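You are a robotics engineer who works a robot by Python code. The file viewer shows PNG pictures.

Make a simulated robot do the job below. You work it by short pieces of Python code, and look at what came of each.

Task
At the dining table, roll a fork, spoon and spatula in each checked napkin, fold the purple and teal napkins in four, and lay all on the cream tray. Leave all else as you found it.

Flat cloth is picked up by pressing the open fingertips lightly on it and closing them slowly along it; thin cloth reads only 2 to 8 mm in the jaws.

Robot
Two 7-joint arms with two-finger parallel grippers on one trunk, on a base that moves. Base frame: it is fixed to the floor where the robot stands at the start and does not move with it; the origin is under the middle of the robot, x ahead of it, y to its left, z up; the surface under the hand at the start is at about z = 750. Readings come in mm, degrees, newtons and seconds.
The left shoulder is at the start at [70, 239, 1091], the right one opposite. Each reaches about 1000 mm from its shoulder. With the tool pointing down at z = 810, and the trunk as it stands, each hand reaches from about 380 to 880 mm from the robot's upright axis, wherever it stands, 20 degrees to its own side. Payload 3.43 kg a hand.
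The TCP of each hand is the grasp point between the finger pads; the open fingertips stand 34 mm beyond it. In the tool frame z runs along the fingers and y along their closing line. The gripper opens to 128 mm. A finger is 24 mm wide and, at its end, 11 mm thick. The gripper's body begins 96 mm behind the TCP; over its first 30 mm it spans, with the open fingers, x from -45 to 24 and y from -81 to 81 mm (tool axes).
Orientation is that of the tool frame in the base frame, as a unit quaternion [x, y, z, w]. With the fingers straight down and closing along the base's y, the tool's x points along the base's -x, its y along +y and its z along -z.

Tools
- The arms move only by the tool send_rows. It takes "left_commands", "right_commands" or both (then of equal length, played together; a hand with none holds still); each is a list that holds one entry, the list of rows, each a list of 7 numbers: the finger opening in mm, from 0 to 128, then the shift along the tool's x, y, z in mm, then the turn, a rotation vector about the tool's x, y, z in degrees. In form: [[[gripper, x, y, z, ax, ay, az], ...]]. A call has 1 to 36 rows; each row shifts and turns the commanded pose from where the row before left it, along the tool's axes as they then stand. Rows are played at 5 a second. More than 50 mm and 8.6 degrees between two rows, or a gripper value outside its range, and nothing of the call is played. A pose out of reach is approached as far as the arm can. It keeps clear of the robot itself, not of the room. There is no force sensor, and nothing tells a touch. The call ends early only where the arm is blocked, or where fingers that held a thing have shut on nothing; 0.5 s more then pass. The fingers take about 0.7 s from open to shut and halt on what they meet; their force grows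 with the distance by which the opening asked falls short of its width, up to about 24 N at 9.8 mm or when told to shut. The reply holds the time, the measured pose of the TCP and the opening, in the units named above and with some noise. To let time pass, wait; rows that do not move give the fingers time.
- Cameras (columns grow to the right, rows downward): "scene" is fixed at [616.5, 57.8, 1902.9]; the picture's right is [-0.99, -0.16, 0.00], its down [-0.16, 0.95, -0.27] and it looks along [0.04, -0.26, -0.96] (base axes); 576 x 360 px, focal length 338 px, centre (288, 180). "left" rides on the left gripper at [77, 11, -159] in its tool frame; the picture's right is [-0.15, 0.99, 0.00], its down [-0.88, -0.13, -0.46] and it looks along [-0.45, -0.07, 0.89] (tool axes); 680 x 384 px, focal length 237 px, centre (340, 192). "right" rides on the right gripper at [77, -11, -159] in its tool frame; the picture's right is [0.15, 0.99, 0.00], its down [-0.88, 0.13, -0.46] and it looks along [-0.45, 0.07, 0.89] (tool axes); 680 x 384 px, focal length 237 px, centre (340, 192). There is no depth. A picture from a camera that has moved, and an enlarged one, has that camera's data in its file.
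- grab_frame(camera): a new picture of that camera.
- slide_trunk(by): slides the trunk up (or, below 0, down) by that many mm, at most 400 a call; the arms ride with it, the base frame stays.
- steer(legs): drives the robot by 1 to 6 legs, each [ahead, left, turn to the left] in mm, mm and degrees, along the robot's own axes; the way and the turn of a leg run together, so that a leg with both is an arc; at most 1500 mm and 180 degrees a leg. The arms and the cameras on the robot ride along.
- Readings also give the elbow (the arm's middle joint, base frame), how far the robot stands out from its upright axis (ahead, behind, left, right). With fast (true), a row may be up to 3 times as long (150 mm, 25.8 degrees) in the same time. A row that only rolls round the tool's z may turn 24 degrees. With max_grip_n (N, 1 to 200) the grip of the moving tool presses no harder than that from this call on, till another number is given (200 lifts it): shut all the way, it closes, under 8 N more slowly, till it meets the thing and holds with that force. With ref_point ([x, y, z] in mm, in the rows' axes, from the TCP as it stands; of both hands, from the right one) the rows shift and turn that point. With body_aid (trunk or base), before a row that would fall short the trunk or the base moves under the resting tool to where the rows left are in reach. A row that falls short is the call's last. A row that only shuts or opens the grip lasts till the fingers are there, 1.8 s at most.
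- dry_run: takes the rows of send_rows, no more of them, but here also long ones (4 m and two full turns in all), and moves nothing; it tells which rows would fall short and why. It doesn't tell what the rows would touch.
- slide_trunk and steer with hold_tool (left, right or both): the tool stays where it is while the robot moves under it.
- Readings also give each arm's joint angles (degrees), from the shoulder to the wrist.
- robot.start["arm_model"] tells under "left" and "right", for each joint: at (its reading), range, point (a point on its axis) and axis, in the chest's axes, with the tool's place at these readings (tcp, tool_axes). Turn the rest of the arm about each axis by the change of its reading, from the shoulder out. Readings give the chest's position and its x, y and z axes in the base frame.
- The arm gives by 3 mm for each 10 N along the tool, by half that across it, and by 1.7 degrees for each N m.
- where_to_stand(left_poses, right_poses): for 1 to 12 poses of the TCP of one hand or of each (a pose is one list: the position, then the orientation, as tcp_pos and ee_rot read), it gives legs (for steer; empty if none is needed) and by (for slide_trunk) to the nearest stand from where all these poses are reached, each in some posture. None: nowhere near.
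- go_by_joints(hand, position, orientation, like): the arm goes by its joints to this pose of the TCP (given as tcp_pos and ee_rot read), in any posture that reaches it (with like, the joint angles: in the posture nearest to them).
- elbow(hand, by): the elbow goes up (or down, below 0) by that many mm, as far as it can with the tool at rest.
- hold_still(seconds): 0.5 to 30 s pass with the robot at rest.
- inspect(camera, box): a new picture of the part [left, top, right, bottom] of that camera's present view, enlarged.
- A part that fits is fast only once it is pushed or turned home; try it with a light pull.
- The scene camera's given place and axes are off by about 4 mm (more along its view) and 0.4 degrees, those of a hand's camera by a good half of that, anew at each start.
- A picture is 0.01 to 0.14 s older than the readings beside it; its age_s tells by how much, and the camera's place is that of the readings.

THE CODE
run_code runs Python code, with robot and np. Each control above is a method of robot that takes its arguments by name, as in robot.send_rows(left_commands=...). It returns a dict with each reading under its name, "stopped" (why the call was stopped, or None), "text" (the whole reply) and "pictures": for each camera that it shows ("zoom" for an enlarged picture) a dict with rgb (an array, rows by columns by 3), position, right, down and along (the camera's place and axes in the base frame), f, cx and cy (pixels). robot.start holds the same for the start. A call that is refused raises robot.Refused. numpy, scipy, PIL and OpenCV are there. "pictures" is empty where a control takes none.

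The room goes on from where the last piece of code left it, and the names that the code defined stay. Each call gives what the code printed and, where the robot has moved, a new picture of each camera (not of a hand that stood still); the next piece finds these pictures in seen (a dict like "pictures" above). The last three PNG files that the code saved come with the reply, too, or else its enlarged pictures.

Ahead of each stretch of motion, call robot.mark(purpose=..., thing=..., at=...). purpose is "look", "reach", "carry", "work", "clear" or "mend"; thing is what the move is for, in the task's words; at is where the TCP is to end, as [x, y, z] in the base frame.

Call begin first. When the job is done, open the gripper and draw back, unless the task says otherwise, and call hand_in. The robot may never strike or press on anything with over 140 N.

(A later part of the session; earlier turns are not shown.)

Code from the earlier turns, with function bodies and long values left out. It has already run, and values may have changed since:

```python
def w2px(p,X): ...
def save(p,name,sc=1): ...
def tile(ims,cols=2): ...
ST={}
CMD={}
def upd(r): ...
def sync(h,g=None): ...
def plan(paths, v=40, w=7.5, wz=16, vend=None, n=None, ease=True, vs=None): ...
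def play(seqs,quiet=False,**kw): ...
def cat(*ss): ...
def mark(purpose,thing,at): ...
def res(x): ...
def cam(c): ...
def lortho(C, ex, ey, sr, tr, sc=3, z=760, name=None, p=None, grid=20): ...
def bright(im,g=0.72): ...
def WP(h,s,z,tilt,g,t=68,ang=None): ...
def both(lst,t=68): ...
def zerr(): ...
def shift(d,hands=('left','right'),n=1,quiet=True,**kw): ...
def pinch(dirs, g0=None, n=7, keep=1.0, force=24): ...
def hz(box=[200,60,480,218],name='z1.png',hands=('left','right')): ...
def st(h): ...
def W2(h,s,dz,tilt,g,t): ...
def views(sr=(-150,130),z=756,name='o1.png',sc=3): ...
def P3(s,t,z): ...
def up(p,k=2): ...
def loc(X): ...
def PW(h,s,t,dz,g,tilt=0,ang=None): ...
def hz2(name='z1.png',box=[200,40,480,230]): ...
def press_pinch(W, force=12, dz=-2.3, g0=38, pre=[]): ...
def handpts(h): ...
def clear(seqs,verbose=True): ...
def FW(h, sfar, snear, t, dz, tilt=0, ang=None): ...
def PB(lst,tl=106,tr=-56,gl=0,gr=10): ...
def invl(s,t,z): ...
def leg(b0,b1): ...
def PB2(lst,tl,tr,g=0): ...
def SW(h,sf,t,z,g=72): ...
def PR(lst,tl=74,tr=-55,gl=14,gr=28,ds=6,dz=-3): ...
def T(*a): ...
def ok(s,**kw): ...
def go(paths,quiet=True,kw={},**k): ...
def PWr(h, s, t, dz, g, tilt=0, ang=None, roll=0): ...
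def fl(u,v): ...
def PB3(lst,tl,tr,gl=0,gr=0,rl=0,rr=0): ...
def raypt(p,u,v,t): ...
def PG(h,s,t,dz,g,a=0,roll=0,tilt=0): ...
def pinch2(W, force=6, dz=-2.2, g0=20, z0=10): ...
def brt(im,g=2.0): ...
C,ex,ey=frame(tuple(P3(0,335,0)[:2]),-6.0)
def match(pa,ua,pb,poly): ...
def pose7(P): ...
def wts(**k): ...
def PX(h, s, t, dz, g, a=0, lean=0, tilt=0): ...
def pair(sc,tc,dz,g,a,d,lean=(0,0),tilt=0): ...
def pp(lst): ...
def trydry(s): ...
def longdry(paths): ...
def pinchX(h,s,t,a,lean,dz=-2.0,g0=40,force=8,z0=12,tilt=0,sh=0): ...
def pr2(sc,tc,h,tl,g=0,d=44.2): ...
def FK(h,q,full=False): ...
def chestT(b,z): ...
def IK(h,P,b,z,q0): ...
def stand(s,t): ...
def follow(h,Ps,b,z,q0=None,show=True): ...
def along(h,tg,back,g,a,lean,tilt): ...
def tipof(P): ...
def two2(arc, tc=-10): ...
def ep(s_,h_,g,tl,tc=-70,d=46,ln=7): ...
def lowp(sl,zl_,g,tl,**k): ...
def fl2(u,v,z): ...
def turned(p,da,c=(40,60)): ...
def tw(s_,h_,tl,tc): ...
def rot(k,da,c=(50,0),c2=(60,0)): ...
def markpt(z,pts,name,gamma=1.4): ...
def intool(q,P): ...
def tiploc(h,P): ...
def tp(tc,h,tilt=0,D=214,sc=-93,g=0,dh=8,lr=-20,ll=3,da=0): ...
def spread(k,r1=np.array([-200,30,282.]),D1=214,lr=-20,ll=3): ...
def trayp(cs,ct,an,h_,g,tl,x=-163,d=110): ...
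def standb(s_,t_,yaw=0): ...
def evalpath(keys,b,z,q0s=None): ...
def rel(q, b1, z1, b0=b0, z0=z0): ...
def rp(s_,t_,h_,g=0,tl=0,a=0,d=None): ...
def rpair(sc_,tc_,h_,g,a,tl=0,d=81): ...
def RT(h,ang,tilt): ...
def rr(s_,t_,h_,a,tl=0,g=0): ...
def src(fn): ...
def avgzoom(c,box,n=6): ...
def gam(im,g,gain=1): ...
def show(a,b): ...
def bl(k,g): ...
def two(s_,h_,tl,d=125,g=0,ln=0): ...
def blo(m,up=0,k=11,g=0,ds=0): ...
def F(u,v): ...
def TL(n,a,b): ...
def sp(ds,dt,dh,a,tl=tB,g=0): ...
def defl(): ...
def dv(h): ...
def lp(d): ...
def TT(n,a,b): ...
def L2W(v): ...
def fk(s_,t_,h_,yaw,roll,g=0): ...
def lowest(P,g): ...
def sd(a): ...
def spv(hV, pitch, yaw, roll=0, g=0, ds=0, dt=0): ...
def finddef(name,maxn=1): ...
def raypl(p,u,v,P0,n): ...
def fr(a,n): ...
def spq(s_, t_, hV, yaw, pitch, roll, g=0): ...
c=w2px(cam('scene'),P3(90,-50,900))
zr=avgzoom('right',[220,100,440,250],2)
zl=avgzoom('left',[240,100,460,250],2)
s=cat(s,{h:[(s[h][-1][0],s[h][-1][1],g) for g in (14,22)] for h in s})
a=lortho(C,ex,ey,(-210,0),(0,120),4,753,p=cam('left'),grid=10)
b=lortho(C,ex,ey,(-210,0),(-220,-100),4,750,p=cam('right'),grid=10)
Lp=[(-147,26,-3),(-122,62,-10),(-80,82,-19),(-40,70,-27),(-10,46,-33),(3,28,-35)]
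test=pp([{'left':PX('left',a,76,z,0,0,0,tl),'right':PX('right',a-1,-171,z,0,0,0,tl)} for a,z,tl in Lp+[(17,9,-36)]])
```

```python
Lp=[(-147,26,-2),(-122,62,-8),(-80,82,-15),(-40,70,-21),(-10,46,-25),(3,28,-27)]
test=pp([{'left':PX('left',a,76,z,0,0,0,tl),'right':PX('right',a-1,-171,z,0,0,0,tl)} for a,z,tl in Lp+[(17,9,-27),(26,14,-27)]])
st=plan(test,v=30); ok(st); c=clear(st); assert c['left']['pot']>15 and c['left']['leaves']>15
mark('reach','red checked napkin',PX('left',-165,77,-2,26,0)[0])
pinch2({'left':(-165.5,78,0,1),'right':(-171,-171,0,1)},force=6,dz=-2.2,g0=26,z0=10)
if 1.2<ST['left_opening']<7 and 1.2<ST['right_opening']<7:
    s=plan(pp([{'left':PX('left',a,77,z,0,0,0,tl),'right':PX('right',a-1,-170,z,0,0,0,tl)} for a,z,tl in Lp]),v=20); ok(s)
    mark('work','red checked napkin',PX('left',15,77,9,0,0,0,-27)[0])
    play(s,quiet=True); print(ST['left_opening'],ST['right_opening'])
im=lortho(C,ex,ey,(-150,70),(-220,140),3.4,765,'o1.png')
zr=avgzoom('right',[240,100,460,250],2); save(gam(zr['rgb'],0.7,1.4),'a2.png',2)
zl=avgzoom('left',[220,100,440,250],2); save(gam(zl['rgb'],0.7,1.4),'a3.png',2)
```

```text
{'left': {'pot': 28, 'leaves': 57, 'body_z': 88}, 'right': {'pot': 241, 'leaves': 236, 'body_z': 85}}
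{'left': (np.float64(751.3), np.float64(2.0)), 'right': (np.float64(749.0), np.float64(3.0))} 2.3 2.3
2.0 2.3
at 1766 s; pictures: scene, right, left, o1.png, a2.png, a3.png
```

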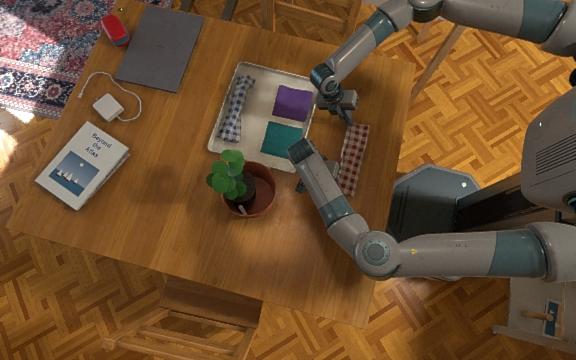

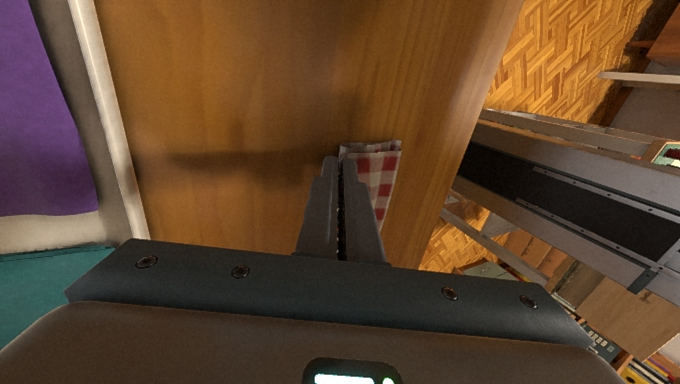

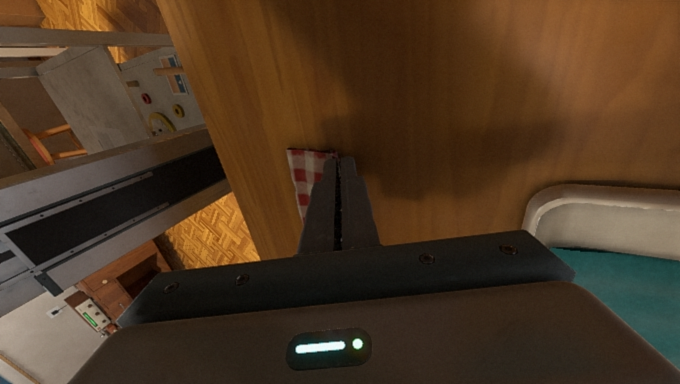

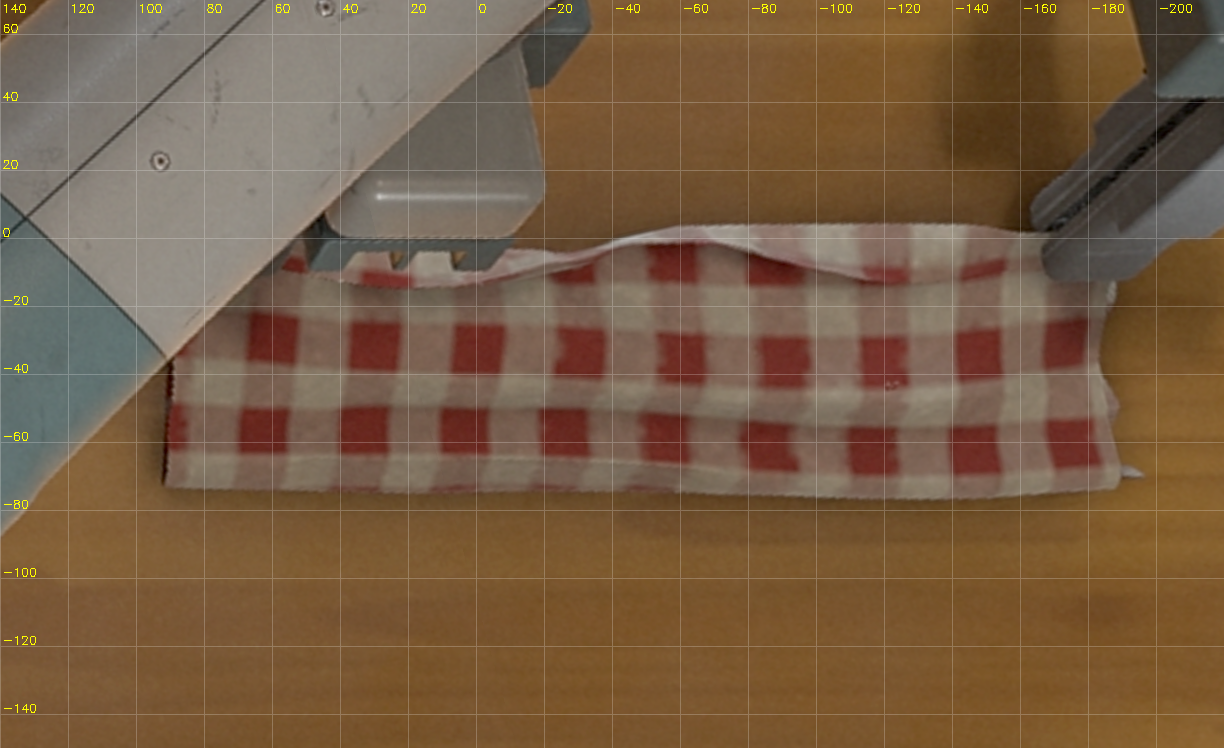

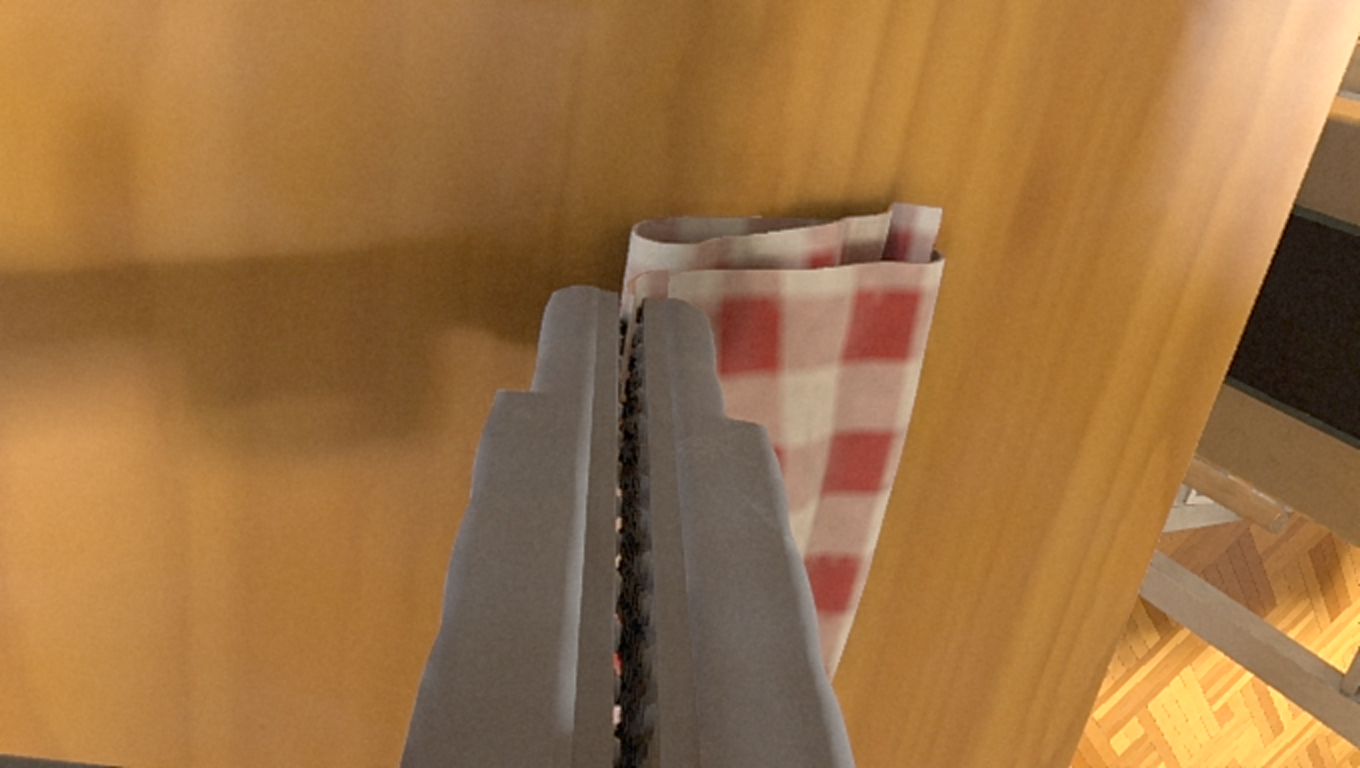

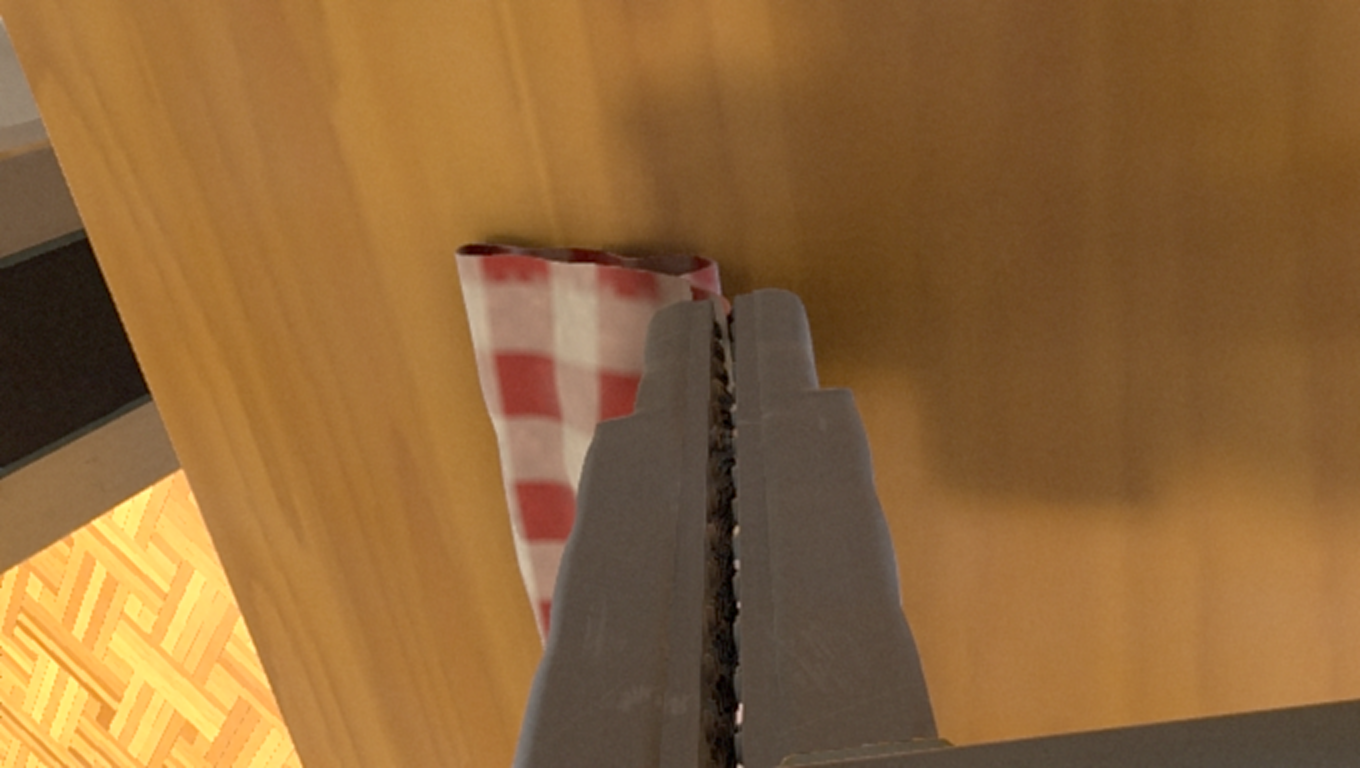

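```python
s=plan(pp([{'left':PX('left',a,77,z,0,0,0,tl),'right':PX('right',a+1,-170,z,0,0,0,tl)} for a,z,tl in [(15,22,-26),(26,14,-24)]]),v=8); ok(s); c=clear(s); assert c['left']['pot']>15
mark('work','red checked napkin',s['left'][-1][0])
play(s,quiet=True); print(ST['left_opening'],ST['right_opening']); defl()
im=lortho(C,ex,ey,(-110,70),(-220,140),3.4,762,'o1.png')
zr=avgzoom('right',[280,100,460,230],2); save(gam(zr['rgb'],0.7,1.4),'a2.png',2)
zl=avgzoom('left',[220,100,400,230],2); save(gam(zl['rgb'],0.7,1.4),'a3.png',2)
```

```text
{'left': {'pot': 33, 'leaves': 71, 'body_z': 100}, 'right': {'pot': 243, 'leaves': 240, 'body_z': 97}}
2.0 2.3
left defl s,t,z [-0.7 -1.1 -0.4] rot [ 0.28 -0.23 -0.03]
right defl s,t,z [-0.1 -1.3 -0.1] rot [ 0.2  -0.07  0.32]
at 1768 s; pictures: scene, right, left, o1.png, a2.png, a3.png
```

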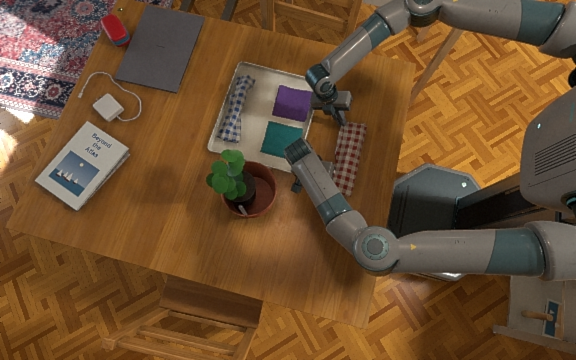

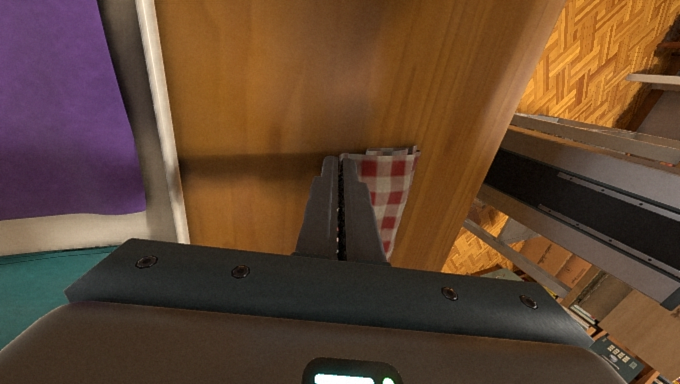

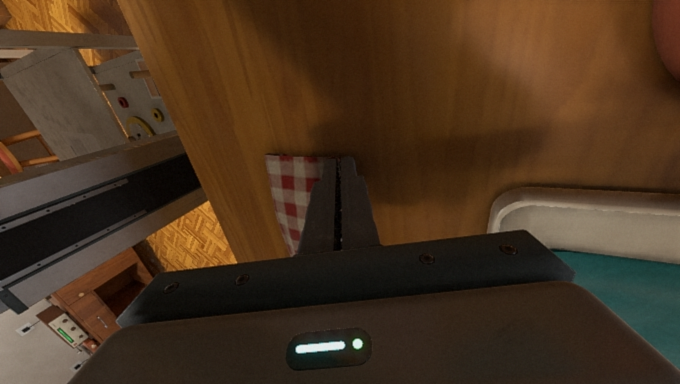

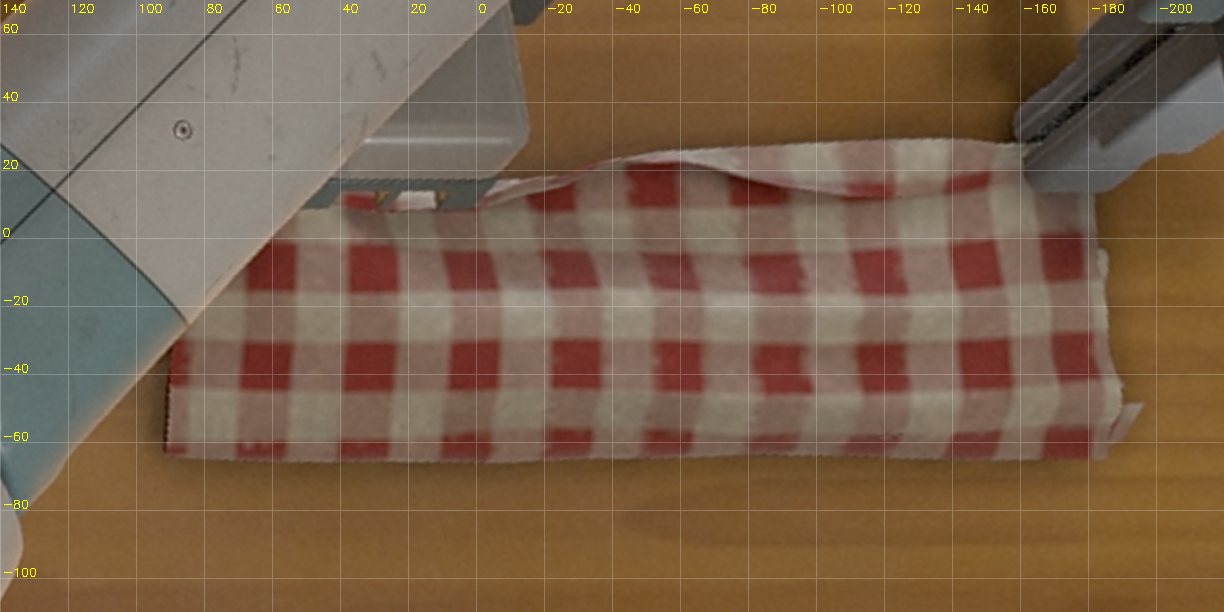

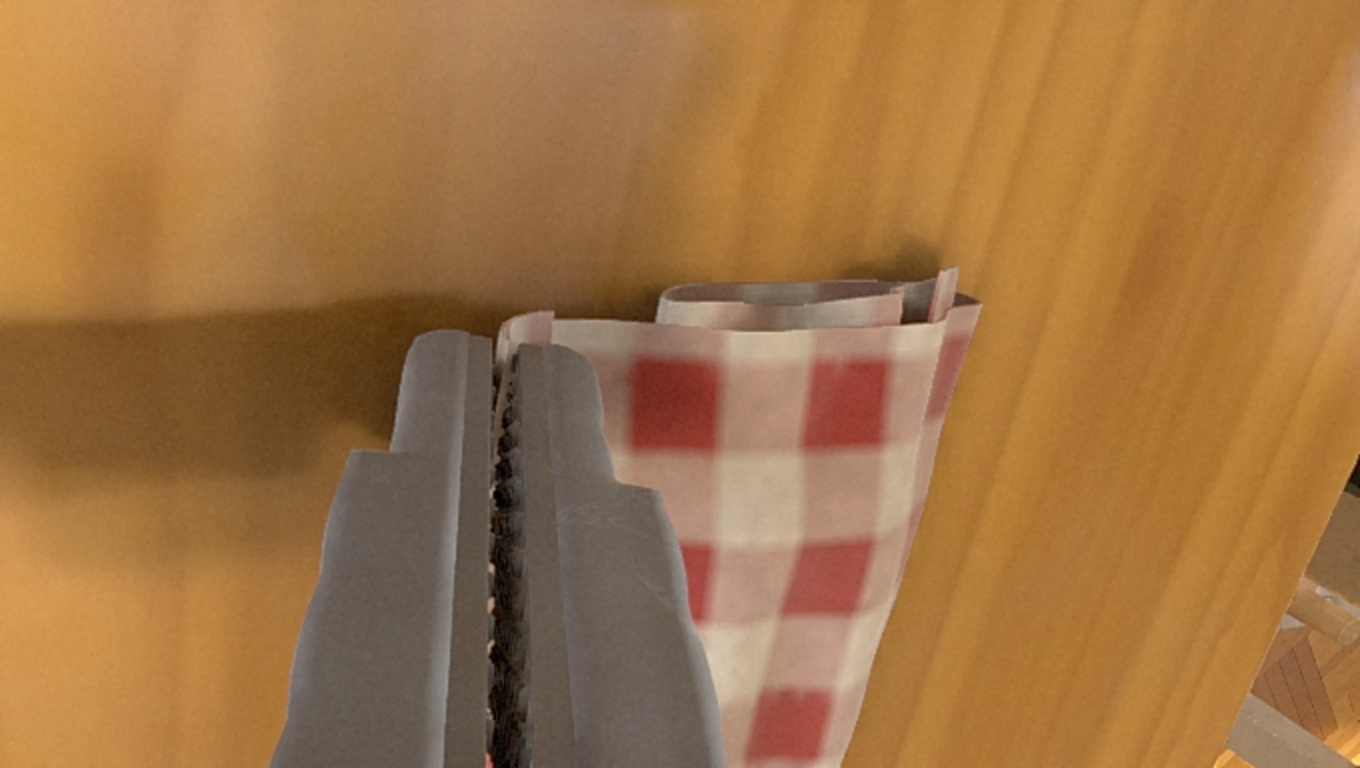

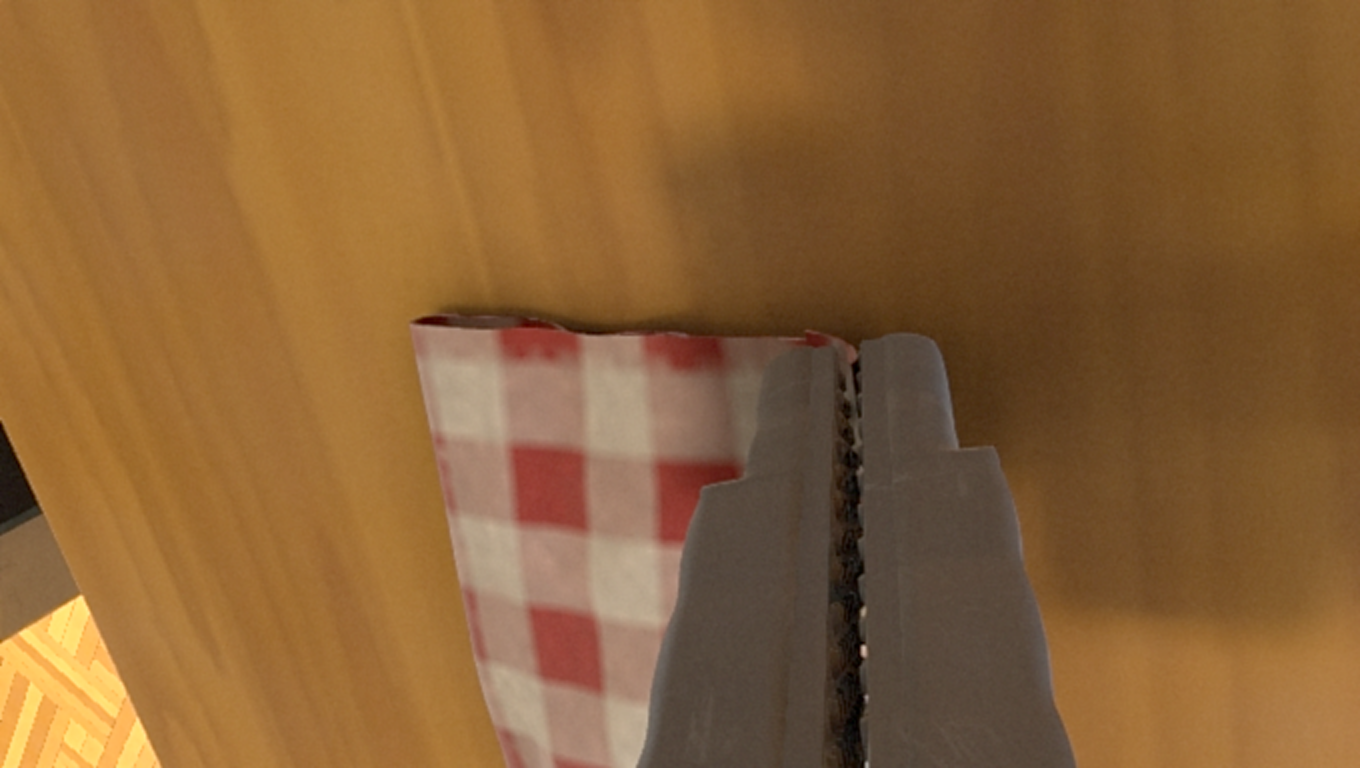

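```python
print(finddef('evalpath')); print(finddef('rel')); print(finddef('leg'))
im=lortho(C,ex,ey,(130,480),(-330,80),3,757,'o1.png')
```

```text
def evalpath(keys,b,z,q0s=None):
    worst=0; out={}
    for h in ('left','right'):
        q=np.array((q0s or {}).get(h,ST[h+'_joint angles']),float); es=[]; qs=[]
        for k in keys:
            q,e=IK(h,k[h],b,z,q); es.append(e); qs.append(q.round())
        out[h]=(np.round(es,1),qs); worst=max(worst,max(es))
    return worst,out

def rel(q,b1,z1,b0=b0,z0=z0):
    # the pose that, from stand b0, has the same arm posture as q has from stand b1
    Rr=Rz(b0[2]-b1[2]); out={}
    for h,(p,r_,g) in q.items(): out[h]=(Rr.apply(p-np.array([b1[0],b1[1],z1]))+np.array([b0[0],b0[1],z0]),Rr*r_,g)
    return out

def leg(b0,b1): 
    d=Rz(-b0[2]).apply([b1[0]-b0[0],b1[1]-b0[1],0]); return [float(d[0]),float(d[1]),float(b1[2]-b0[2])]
at 1768 s; pictures: o1.png
```

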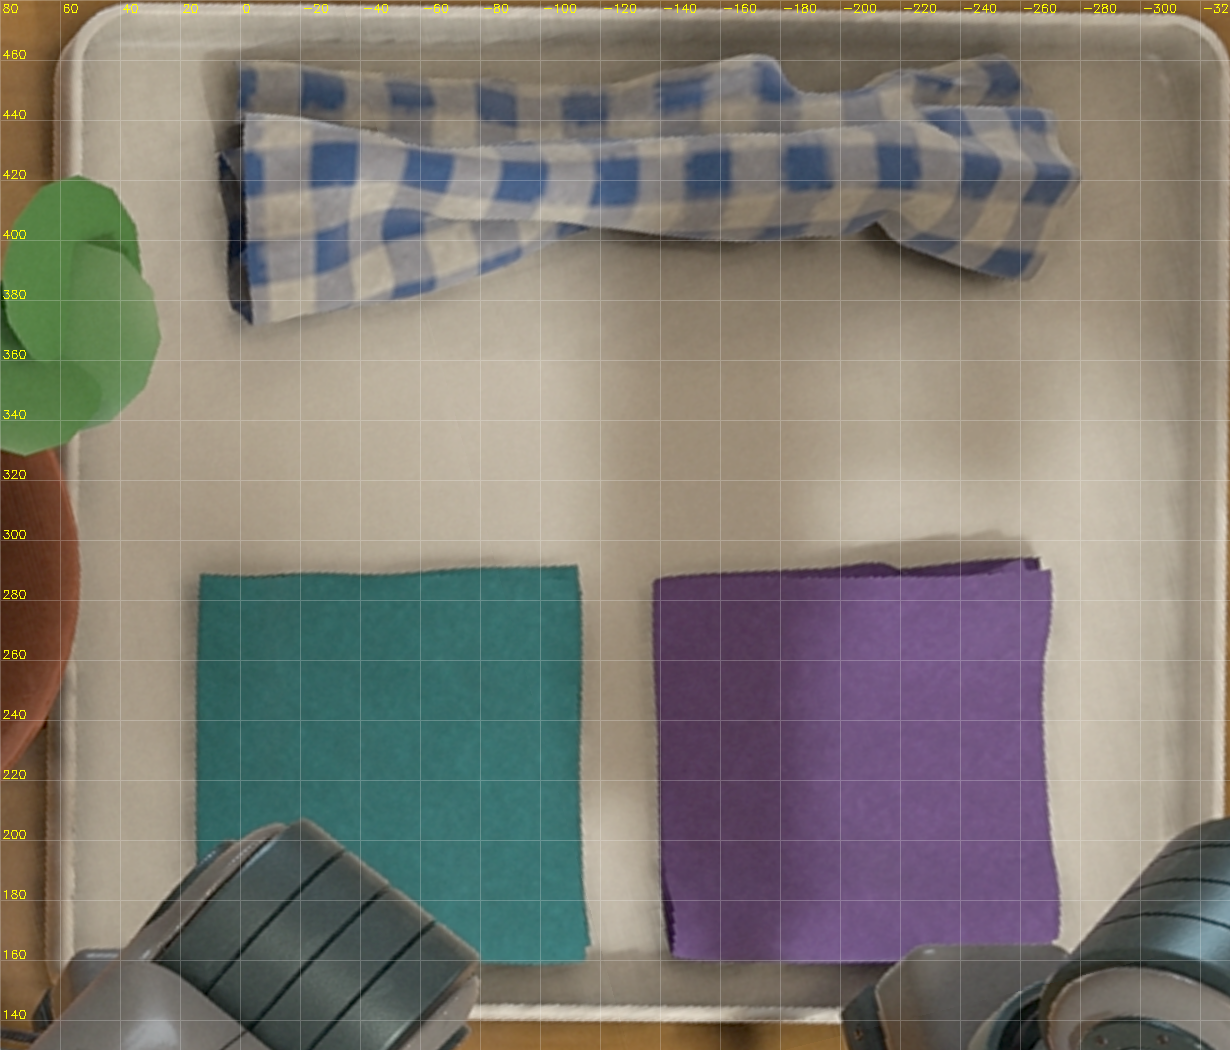

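```python
keysR=[PX('right',-10,-130,70,50,0),PX('right',-36,-47,50,66,0),PX('right',-36,-47,1,10,0),PX('right',-30,-50,30,10,0),PX('right',120,-95,95,10,2),PX('right',285,-125,75,10,4),PX('right',348,-125,8,10,4),PX('right',340,-125,100,40,4)]
def evR(keys,b,z,h='right'):
    q=np.array(ST[h+'_joint angles'],float); es=[]; qs=[]
    for k in keys:
        q,e=IK(h,k,b,z,q); es.append(e); qs.append(q.round())
    return np.round(es,1),qs
z0=ST['chest position'][2]
for sb,tb in [(-460,-60),(-440,-60),(-420,-60),(-460,0),(-440,0),(-420,0),(-440,55),(-420,55)]:
    for z in (1180,z0):
        es,qs=evR(keysR,standb(sb,tb,0),z); print(sb,tb,round(z),es,qs[2],qs[6])
```

```text
-460 -60 1180 [ 0.   0.   0.   0.   0.   0.   2.7 13.2] [  80.   14. -106.  117.   72.  -78.   17.] [ 78.  -9. -95.  10.  92. -78. -75.]
-460 -60 1234 [ 0.   0.   0.   0.   0.   0.  12.8  8.2] [  73.   14. -107.  113.   66.  -77.   14.] [ 74.  -8. -95.  10.  89. -73. -75.]
-440 -60 1180 [0. 0. 0. 0. 0. 0. 0. 0.] [  79.   13. -106.  120.   71.  -80.   20.] [ 79.   1. -96.  33.  89. -78. -61.]
-440 -60 1234 [0.  0.  0.  0.  0.  0.  0.1 0. ] [  72.   14. -107.  116.   65.  -79.   17.] [ 74.  -4. -94.  20.  87. -74. -69.]
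-420 -60 1180 [0. 0. 0. 0. 0. 0. 0. 0.] [  77.   13. -106.  123.   70.  -81.   23.] [ 79.   6. -96.  45.  87. -78. -54.]
-420 -60 1234 [0. 0. 0. 0. 0. 0. 0. 0.] [  70.   13. -107.  118.   63.  -81.   20.] [ 74.   3. -94.  37.  84. -75. -58.]
-460 0 1180 [0. 0. 0. 0. 0. 0. 0. 0.] [  79.   22. -107.  123.   70.  -78.   14.] [ 79.   3. -96.  26.  91. -78. -70.]
-460 0 1234 [ 0.   0.   0.   0.   0.   0.   4.  17.2] [  73.   22. -108.  118.   64.  -77.   12.] [ 74.  -4. -93.  10.  90. -74. -79.]
-440 0 1180 [0. 0. 0. 0. 0. 0. 0. 0.] [  78.   22. -106.  126.   69.  -80.   17.] [ 79.   9. -96.  41.  89. -77. -62.]
-440 0 1234 [0. 0. 0. 0. 0. 0. 0. 0.] [  71.   22. -107.  121.   62.  -79.   14.] [ 75.   5. -94.  32.  87. -74. -66.]
-420 0 1180 [0. 0. 0. 0. 0. 0. 0. 0.] [  77.   22. -106.  129.   67.  -82.   20.] [ 79.  13. -96.  50.  87. -77. -56.]
-420 0 1234 [0. 0. 0. 0. 0. 0. 0. 0.] [  70.   22. -107.  124.   61.  -81.   17.] [ 75.  10. -94.  44.  85. -74. -59.]
-440 55 1180 [0. 0. 0. 0. 0. 0. 0. 0.] [  78.   31. -107.  130.   67.  -79.   13.] [ 80.  15. -96.  44.  89. -77. -64.]
-440 55 1234 [0. 0. 0. 0. 0. 0. 0. 0.] [  71.   30. -108.  125.   61.  -78.   10.] [ 75.  12. -95.  37.  87. -74. -68.]
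-420 55 1180 [0. 0. 0. 0. 0. 0. 0. 0.] [  77.   30. -107.  133.   66.  -81.   16.] [ 80.  18. -96.  53.  88. -77. -59.]
-420 55 1234 [0. 0. 0. 0. 0. 0. 0. 0.] [  70.   30. -108.  128.   59.  -80.   13.] [ 75.  16. -95.  47.  85. -74. -62.]
at 1768 s; pictures: none, as the robot has not moved
```

```python
def both(a,z,g,tl,tL=77,tR=-170): return {'left':PX('left',a,tL,z,g,0,0,tl),'right':PX('right',a+1,tR,z,g,0,0,tl)}
s=plan(pp([both(31,8,0,-24)]),v=5)
s=cat(s,pp([both(32,8,10,-24),both(36,9,16,-23)]))
ok(s); c=clear(s); assert c['left']['pot']>15
mark('work','red checked napkin',s['left'][-1][0]); play(s,quiet=True)
s=plan({'left':[PX('left',54,78,16,18,0,0,-16),PX('left',50,95,60,24,0,0,-4),PX('left',-60,150,120,30,0),PX('left',-165,170,135,30,0)],
        'right':[PX('right',56,-170,16,18,0,0,-16),PX('right',54,-165,56,30,0,0,-6),PX('right',-10,-90,72,58,0),PX('right',-35,-46,56,68,0)]},vs=[12,22,34,30]); ok(s); c=clear(s); assert c['left']['pot']>15
mark('reach','red checked napkin',PX('right',-36,-46,1.5,68,0)[0]); play(s,quiet=True,max_grip_n=200)
r=robot.steer(legs=[leg(ST['robot x, y, heading'],standb(-415,-60,0))],hold_tool='right'); upd(r); print(r['stopped'],ST['robot x, y, heading'],ST['chest position']); sync('left',30); sync('right',68)
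print(loc(tipof(CMD['left'])),loc(tipof(CMD['right'])))
im=lortho(C,ex,ey,(-110,90),(-220,140),3.4,762,'o1.png')
zr=avgzoom('right',[220,40,460,255],2); save(gam(zr['rgb'],0.7,1.4),'a2.png',2)
zl=avgzoom('left',[220,120,420,260],2); save(gam(zl['rgb'],0.7,1.4),'a3.png',2)
```

```text
{'left': {'pot': 26, 'leaves': 65, 'body_z': 94}, 'right': {'pot': 241, 'leaves': 237, 'body_z': 91}}
{'left': {'pot': 26, 'leaves': 69, 'body_z': 104}, 'right': {'pot': 212, 'leaves': 240, 'body_z': 101}}
None [77.8, -347.0, -6.1] [80.0, -346.5, 1233.8]
[ -7.3 167.3 137.3] [-36.3 -46.7  54.4]
at 1777 s; pictures: scene, right, left, o1.png, a2.png, a3.png
```

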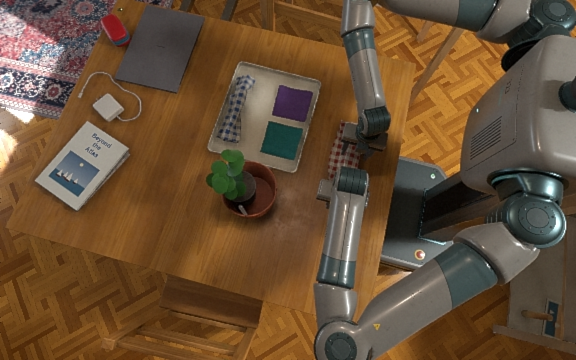

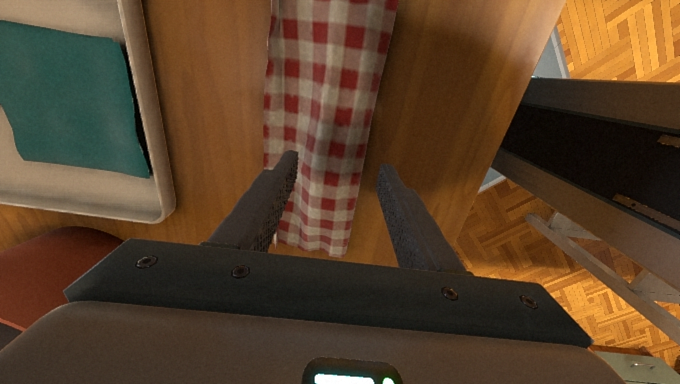

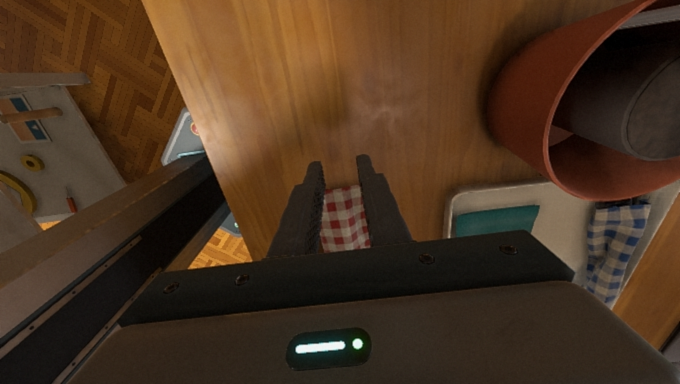

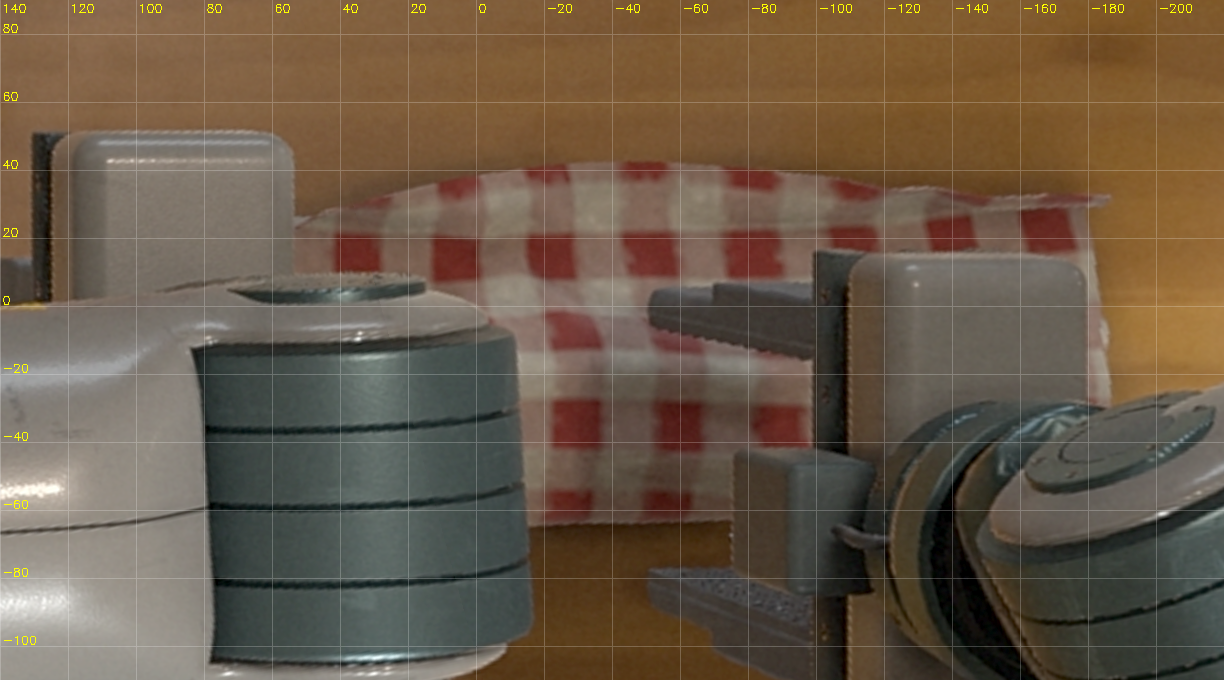

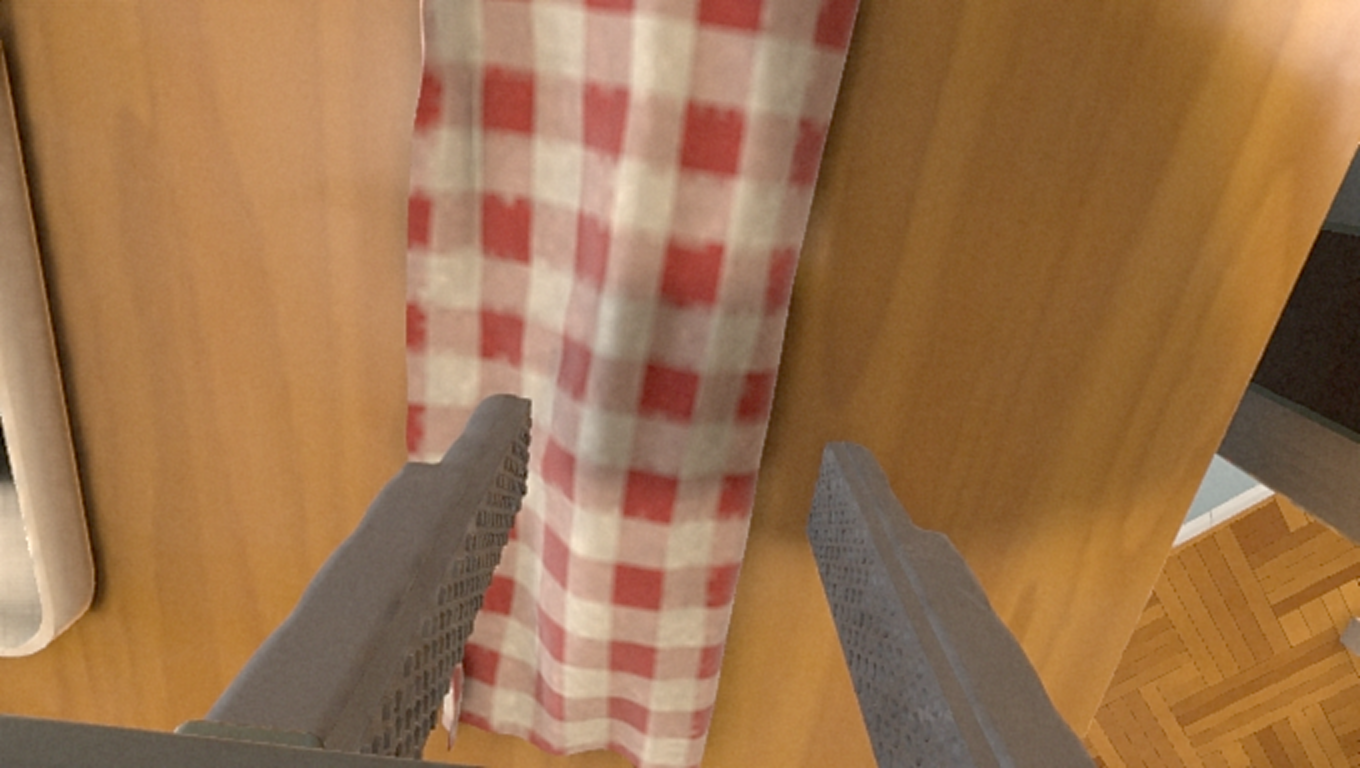

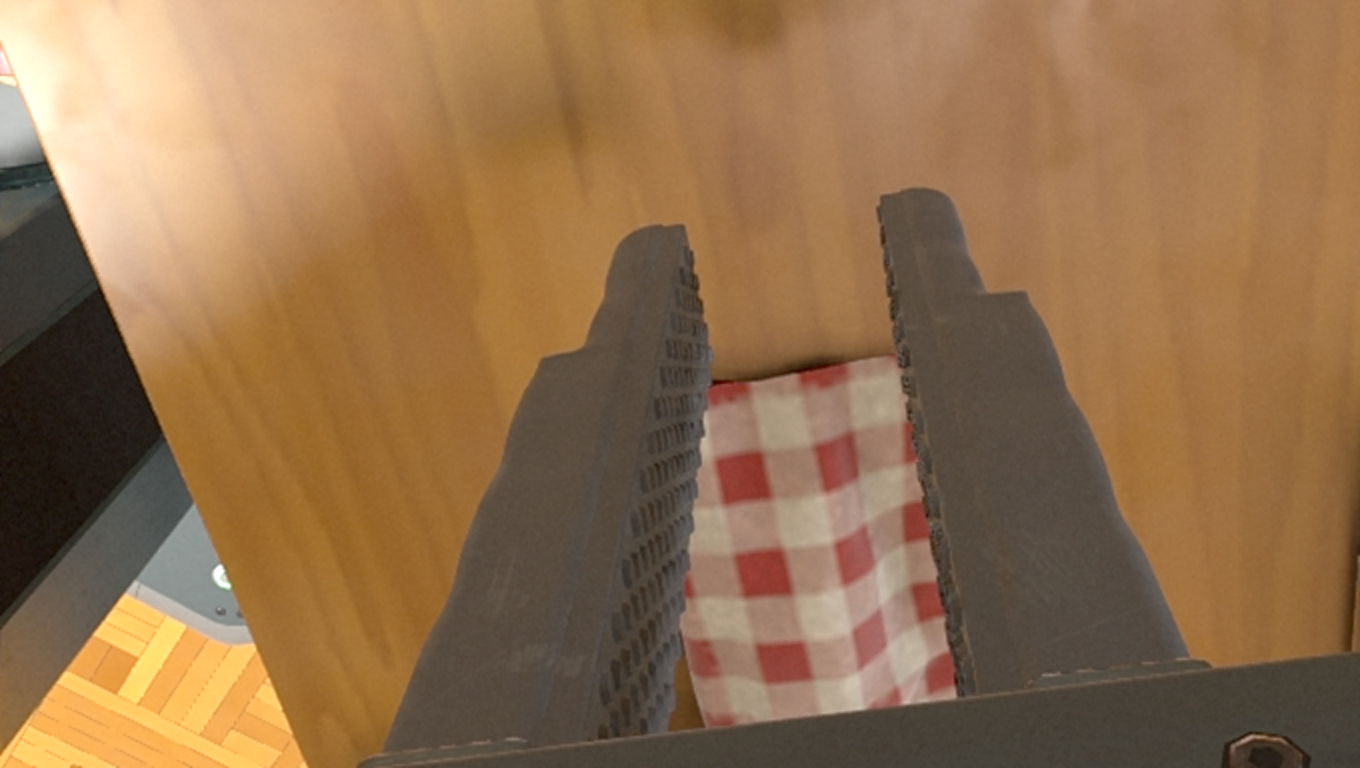

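```python
s=plan({'right':[PX('right',-32.5,-44.5,20,70,-2),PX('right',-32.5,-44.5,6,70,-2),PX('right',-32.5,-44.5,1.8,70,-2)]},vs=[20,9,4]); ok(s)
mark('reach','red checked napkin',s['right'][-1][0])
play(s,quiet=True); print(zerr()); defl()
zr=avgzoom('right',[230,50,450,230],2); save(gam(zr['rgb'],0.7,1.4),'a2.png',2)
c=w2px(cam('scene'),P3(-25,-50,760))
zs=avgzoom('scene',[c[0]-48,c[1]-30,c[0]+48,c[1]+30],2); save(gam(zs['rgb'],0.7,1.4),'a1.png',2)
```

```text
{'left': (np.float64(887.0), np.float64(-0.3)), 'right': (np.float64(750.1), np.float64(0.1))}
left defl s,t,z [ 0.7 -0.1 -0.3] rot [0. 0. 0.]
right defl s,t,z [ 1.  -0.4  0.1] rot [ 0.16 -0.01  0.13]
at 1779 s; pictures: scene, right, a2.png, a1.png
```

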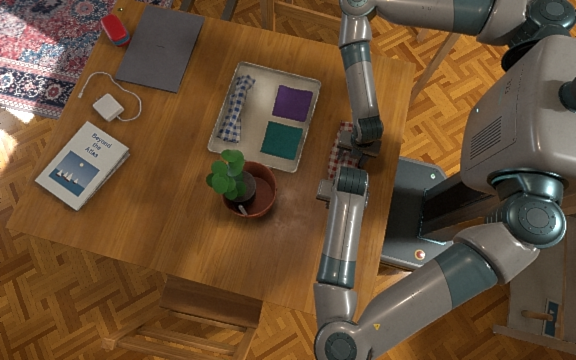

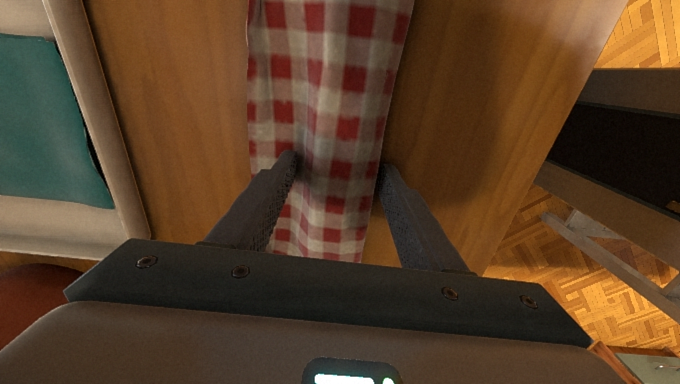

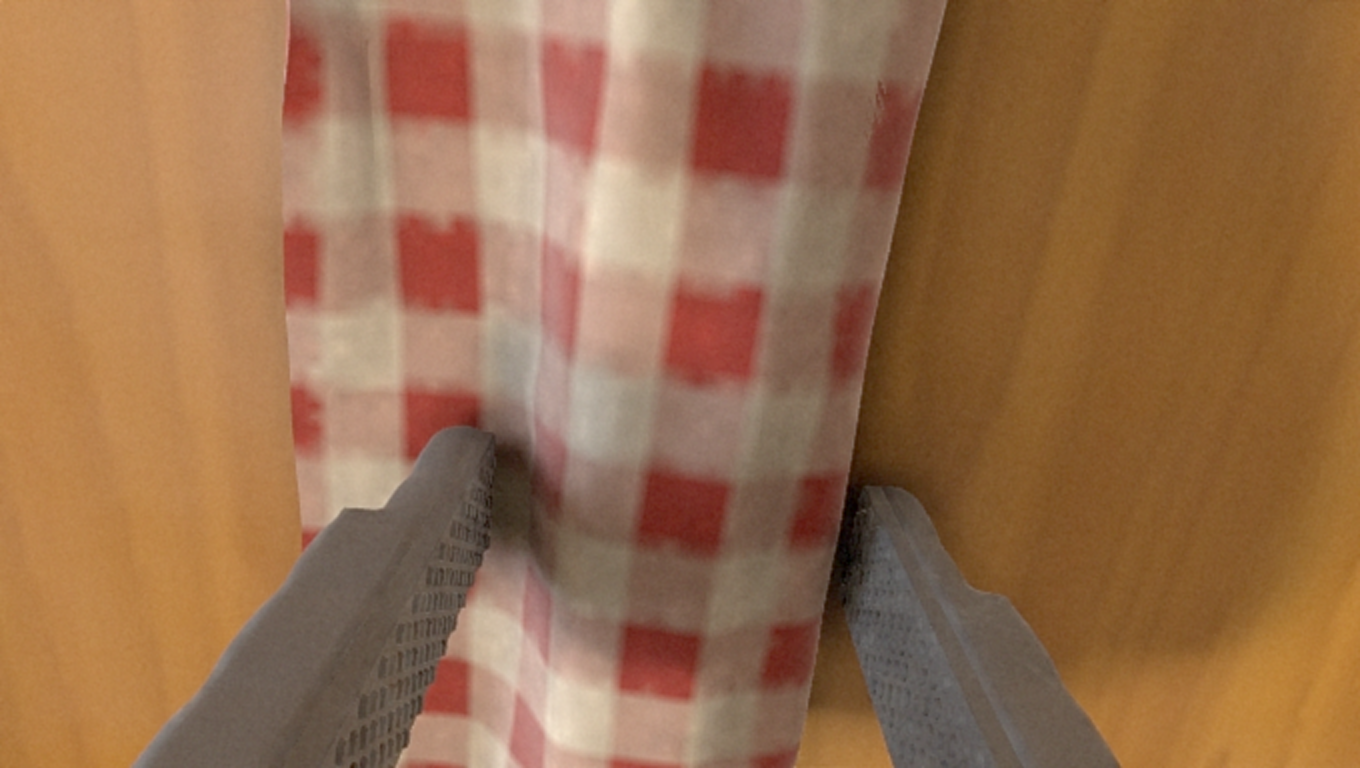

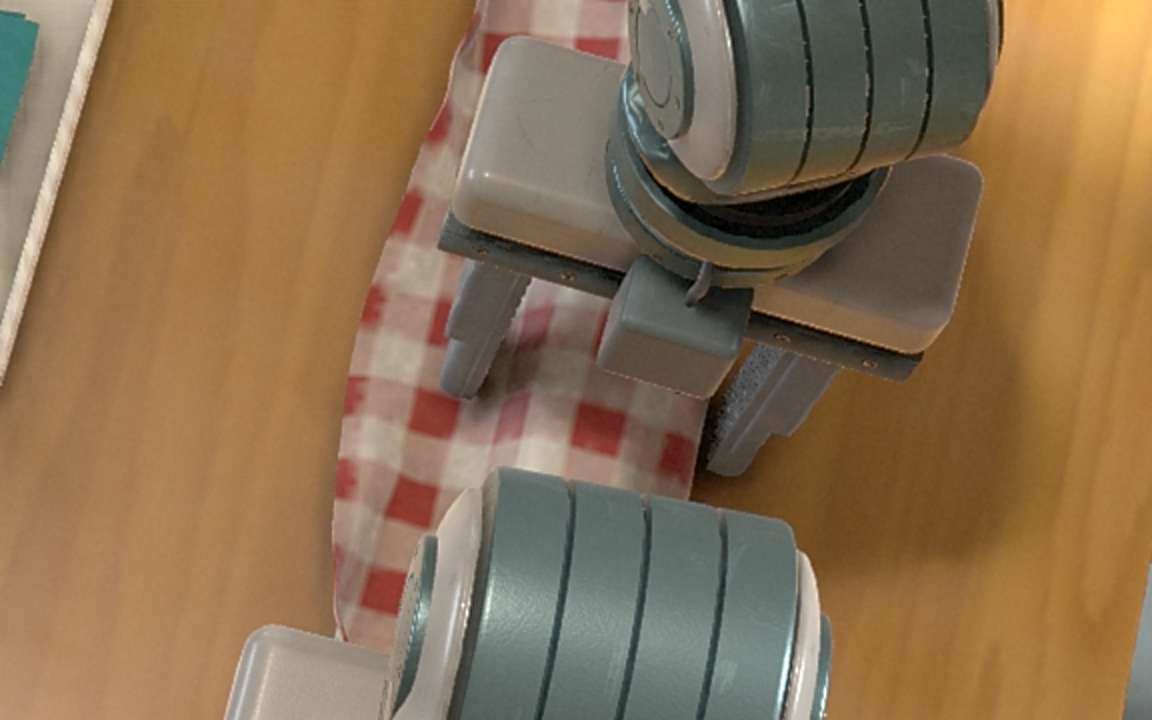

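```python
s=plan({'right':[PX('right',-33,-44.5,1.4,0,-2)]},n=1); ok(s)
play(s,quiet=True,max_grip_n=6); print(ST['right_opening'],ST['time'])
for i in range(5):
    a_=ST['right_opening']
    r=robot.hold_still(seconds=0.5); upd(r); print(ST['right_opening'],zerr()['right'])
    if abs(ST['right_opening']-a_)<1.0: break
defl()
zr=avgzoom('right',[230,20,450,230],2); save(gam(zr['rgb'],0.7,1.4),'a2.png',2)
zs=avgzoom('scene',[c[0]-48,c[1]-30,c[0]+48,c[1]+30],2); save(gam(zs['rgb'],0.7,1.4),'a1.png',2)
```

```text
21.4 1782.5
21.4 (np.float64(749.4), np.float64(-0.2))
left defl s,t,z [ 0.7 -0.  -0.3] rot [0. 0. 0.]
right defl s,t,z [ 0.3 -0.  -0.2] rot [-0.16  0.01  0.13]
at 1783 s; pictures: scene, right, a2.png, a1.png
```

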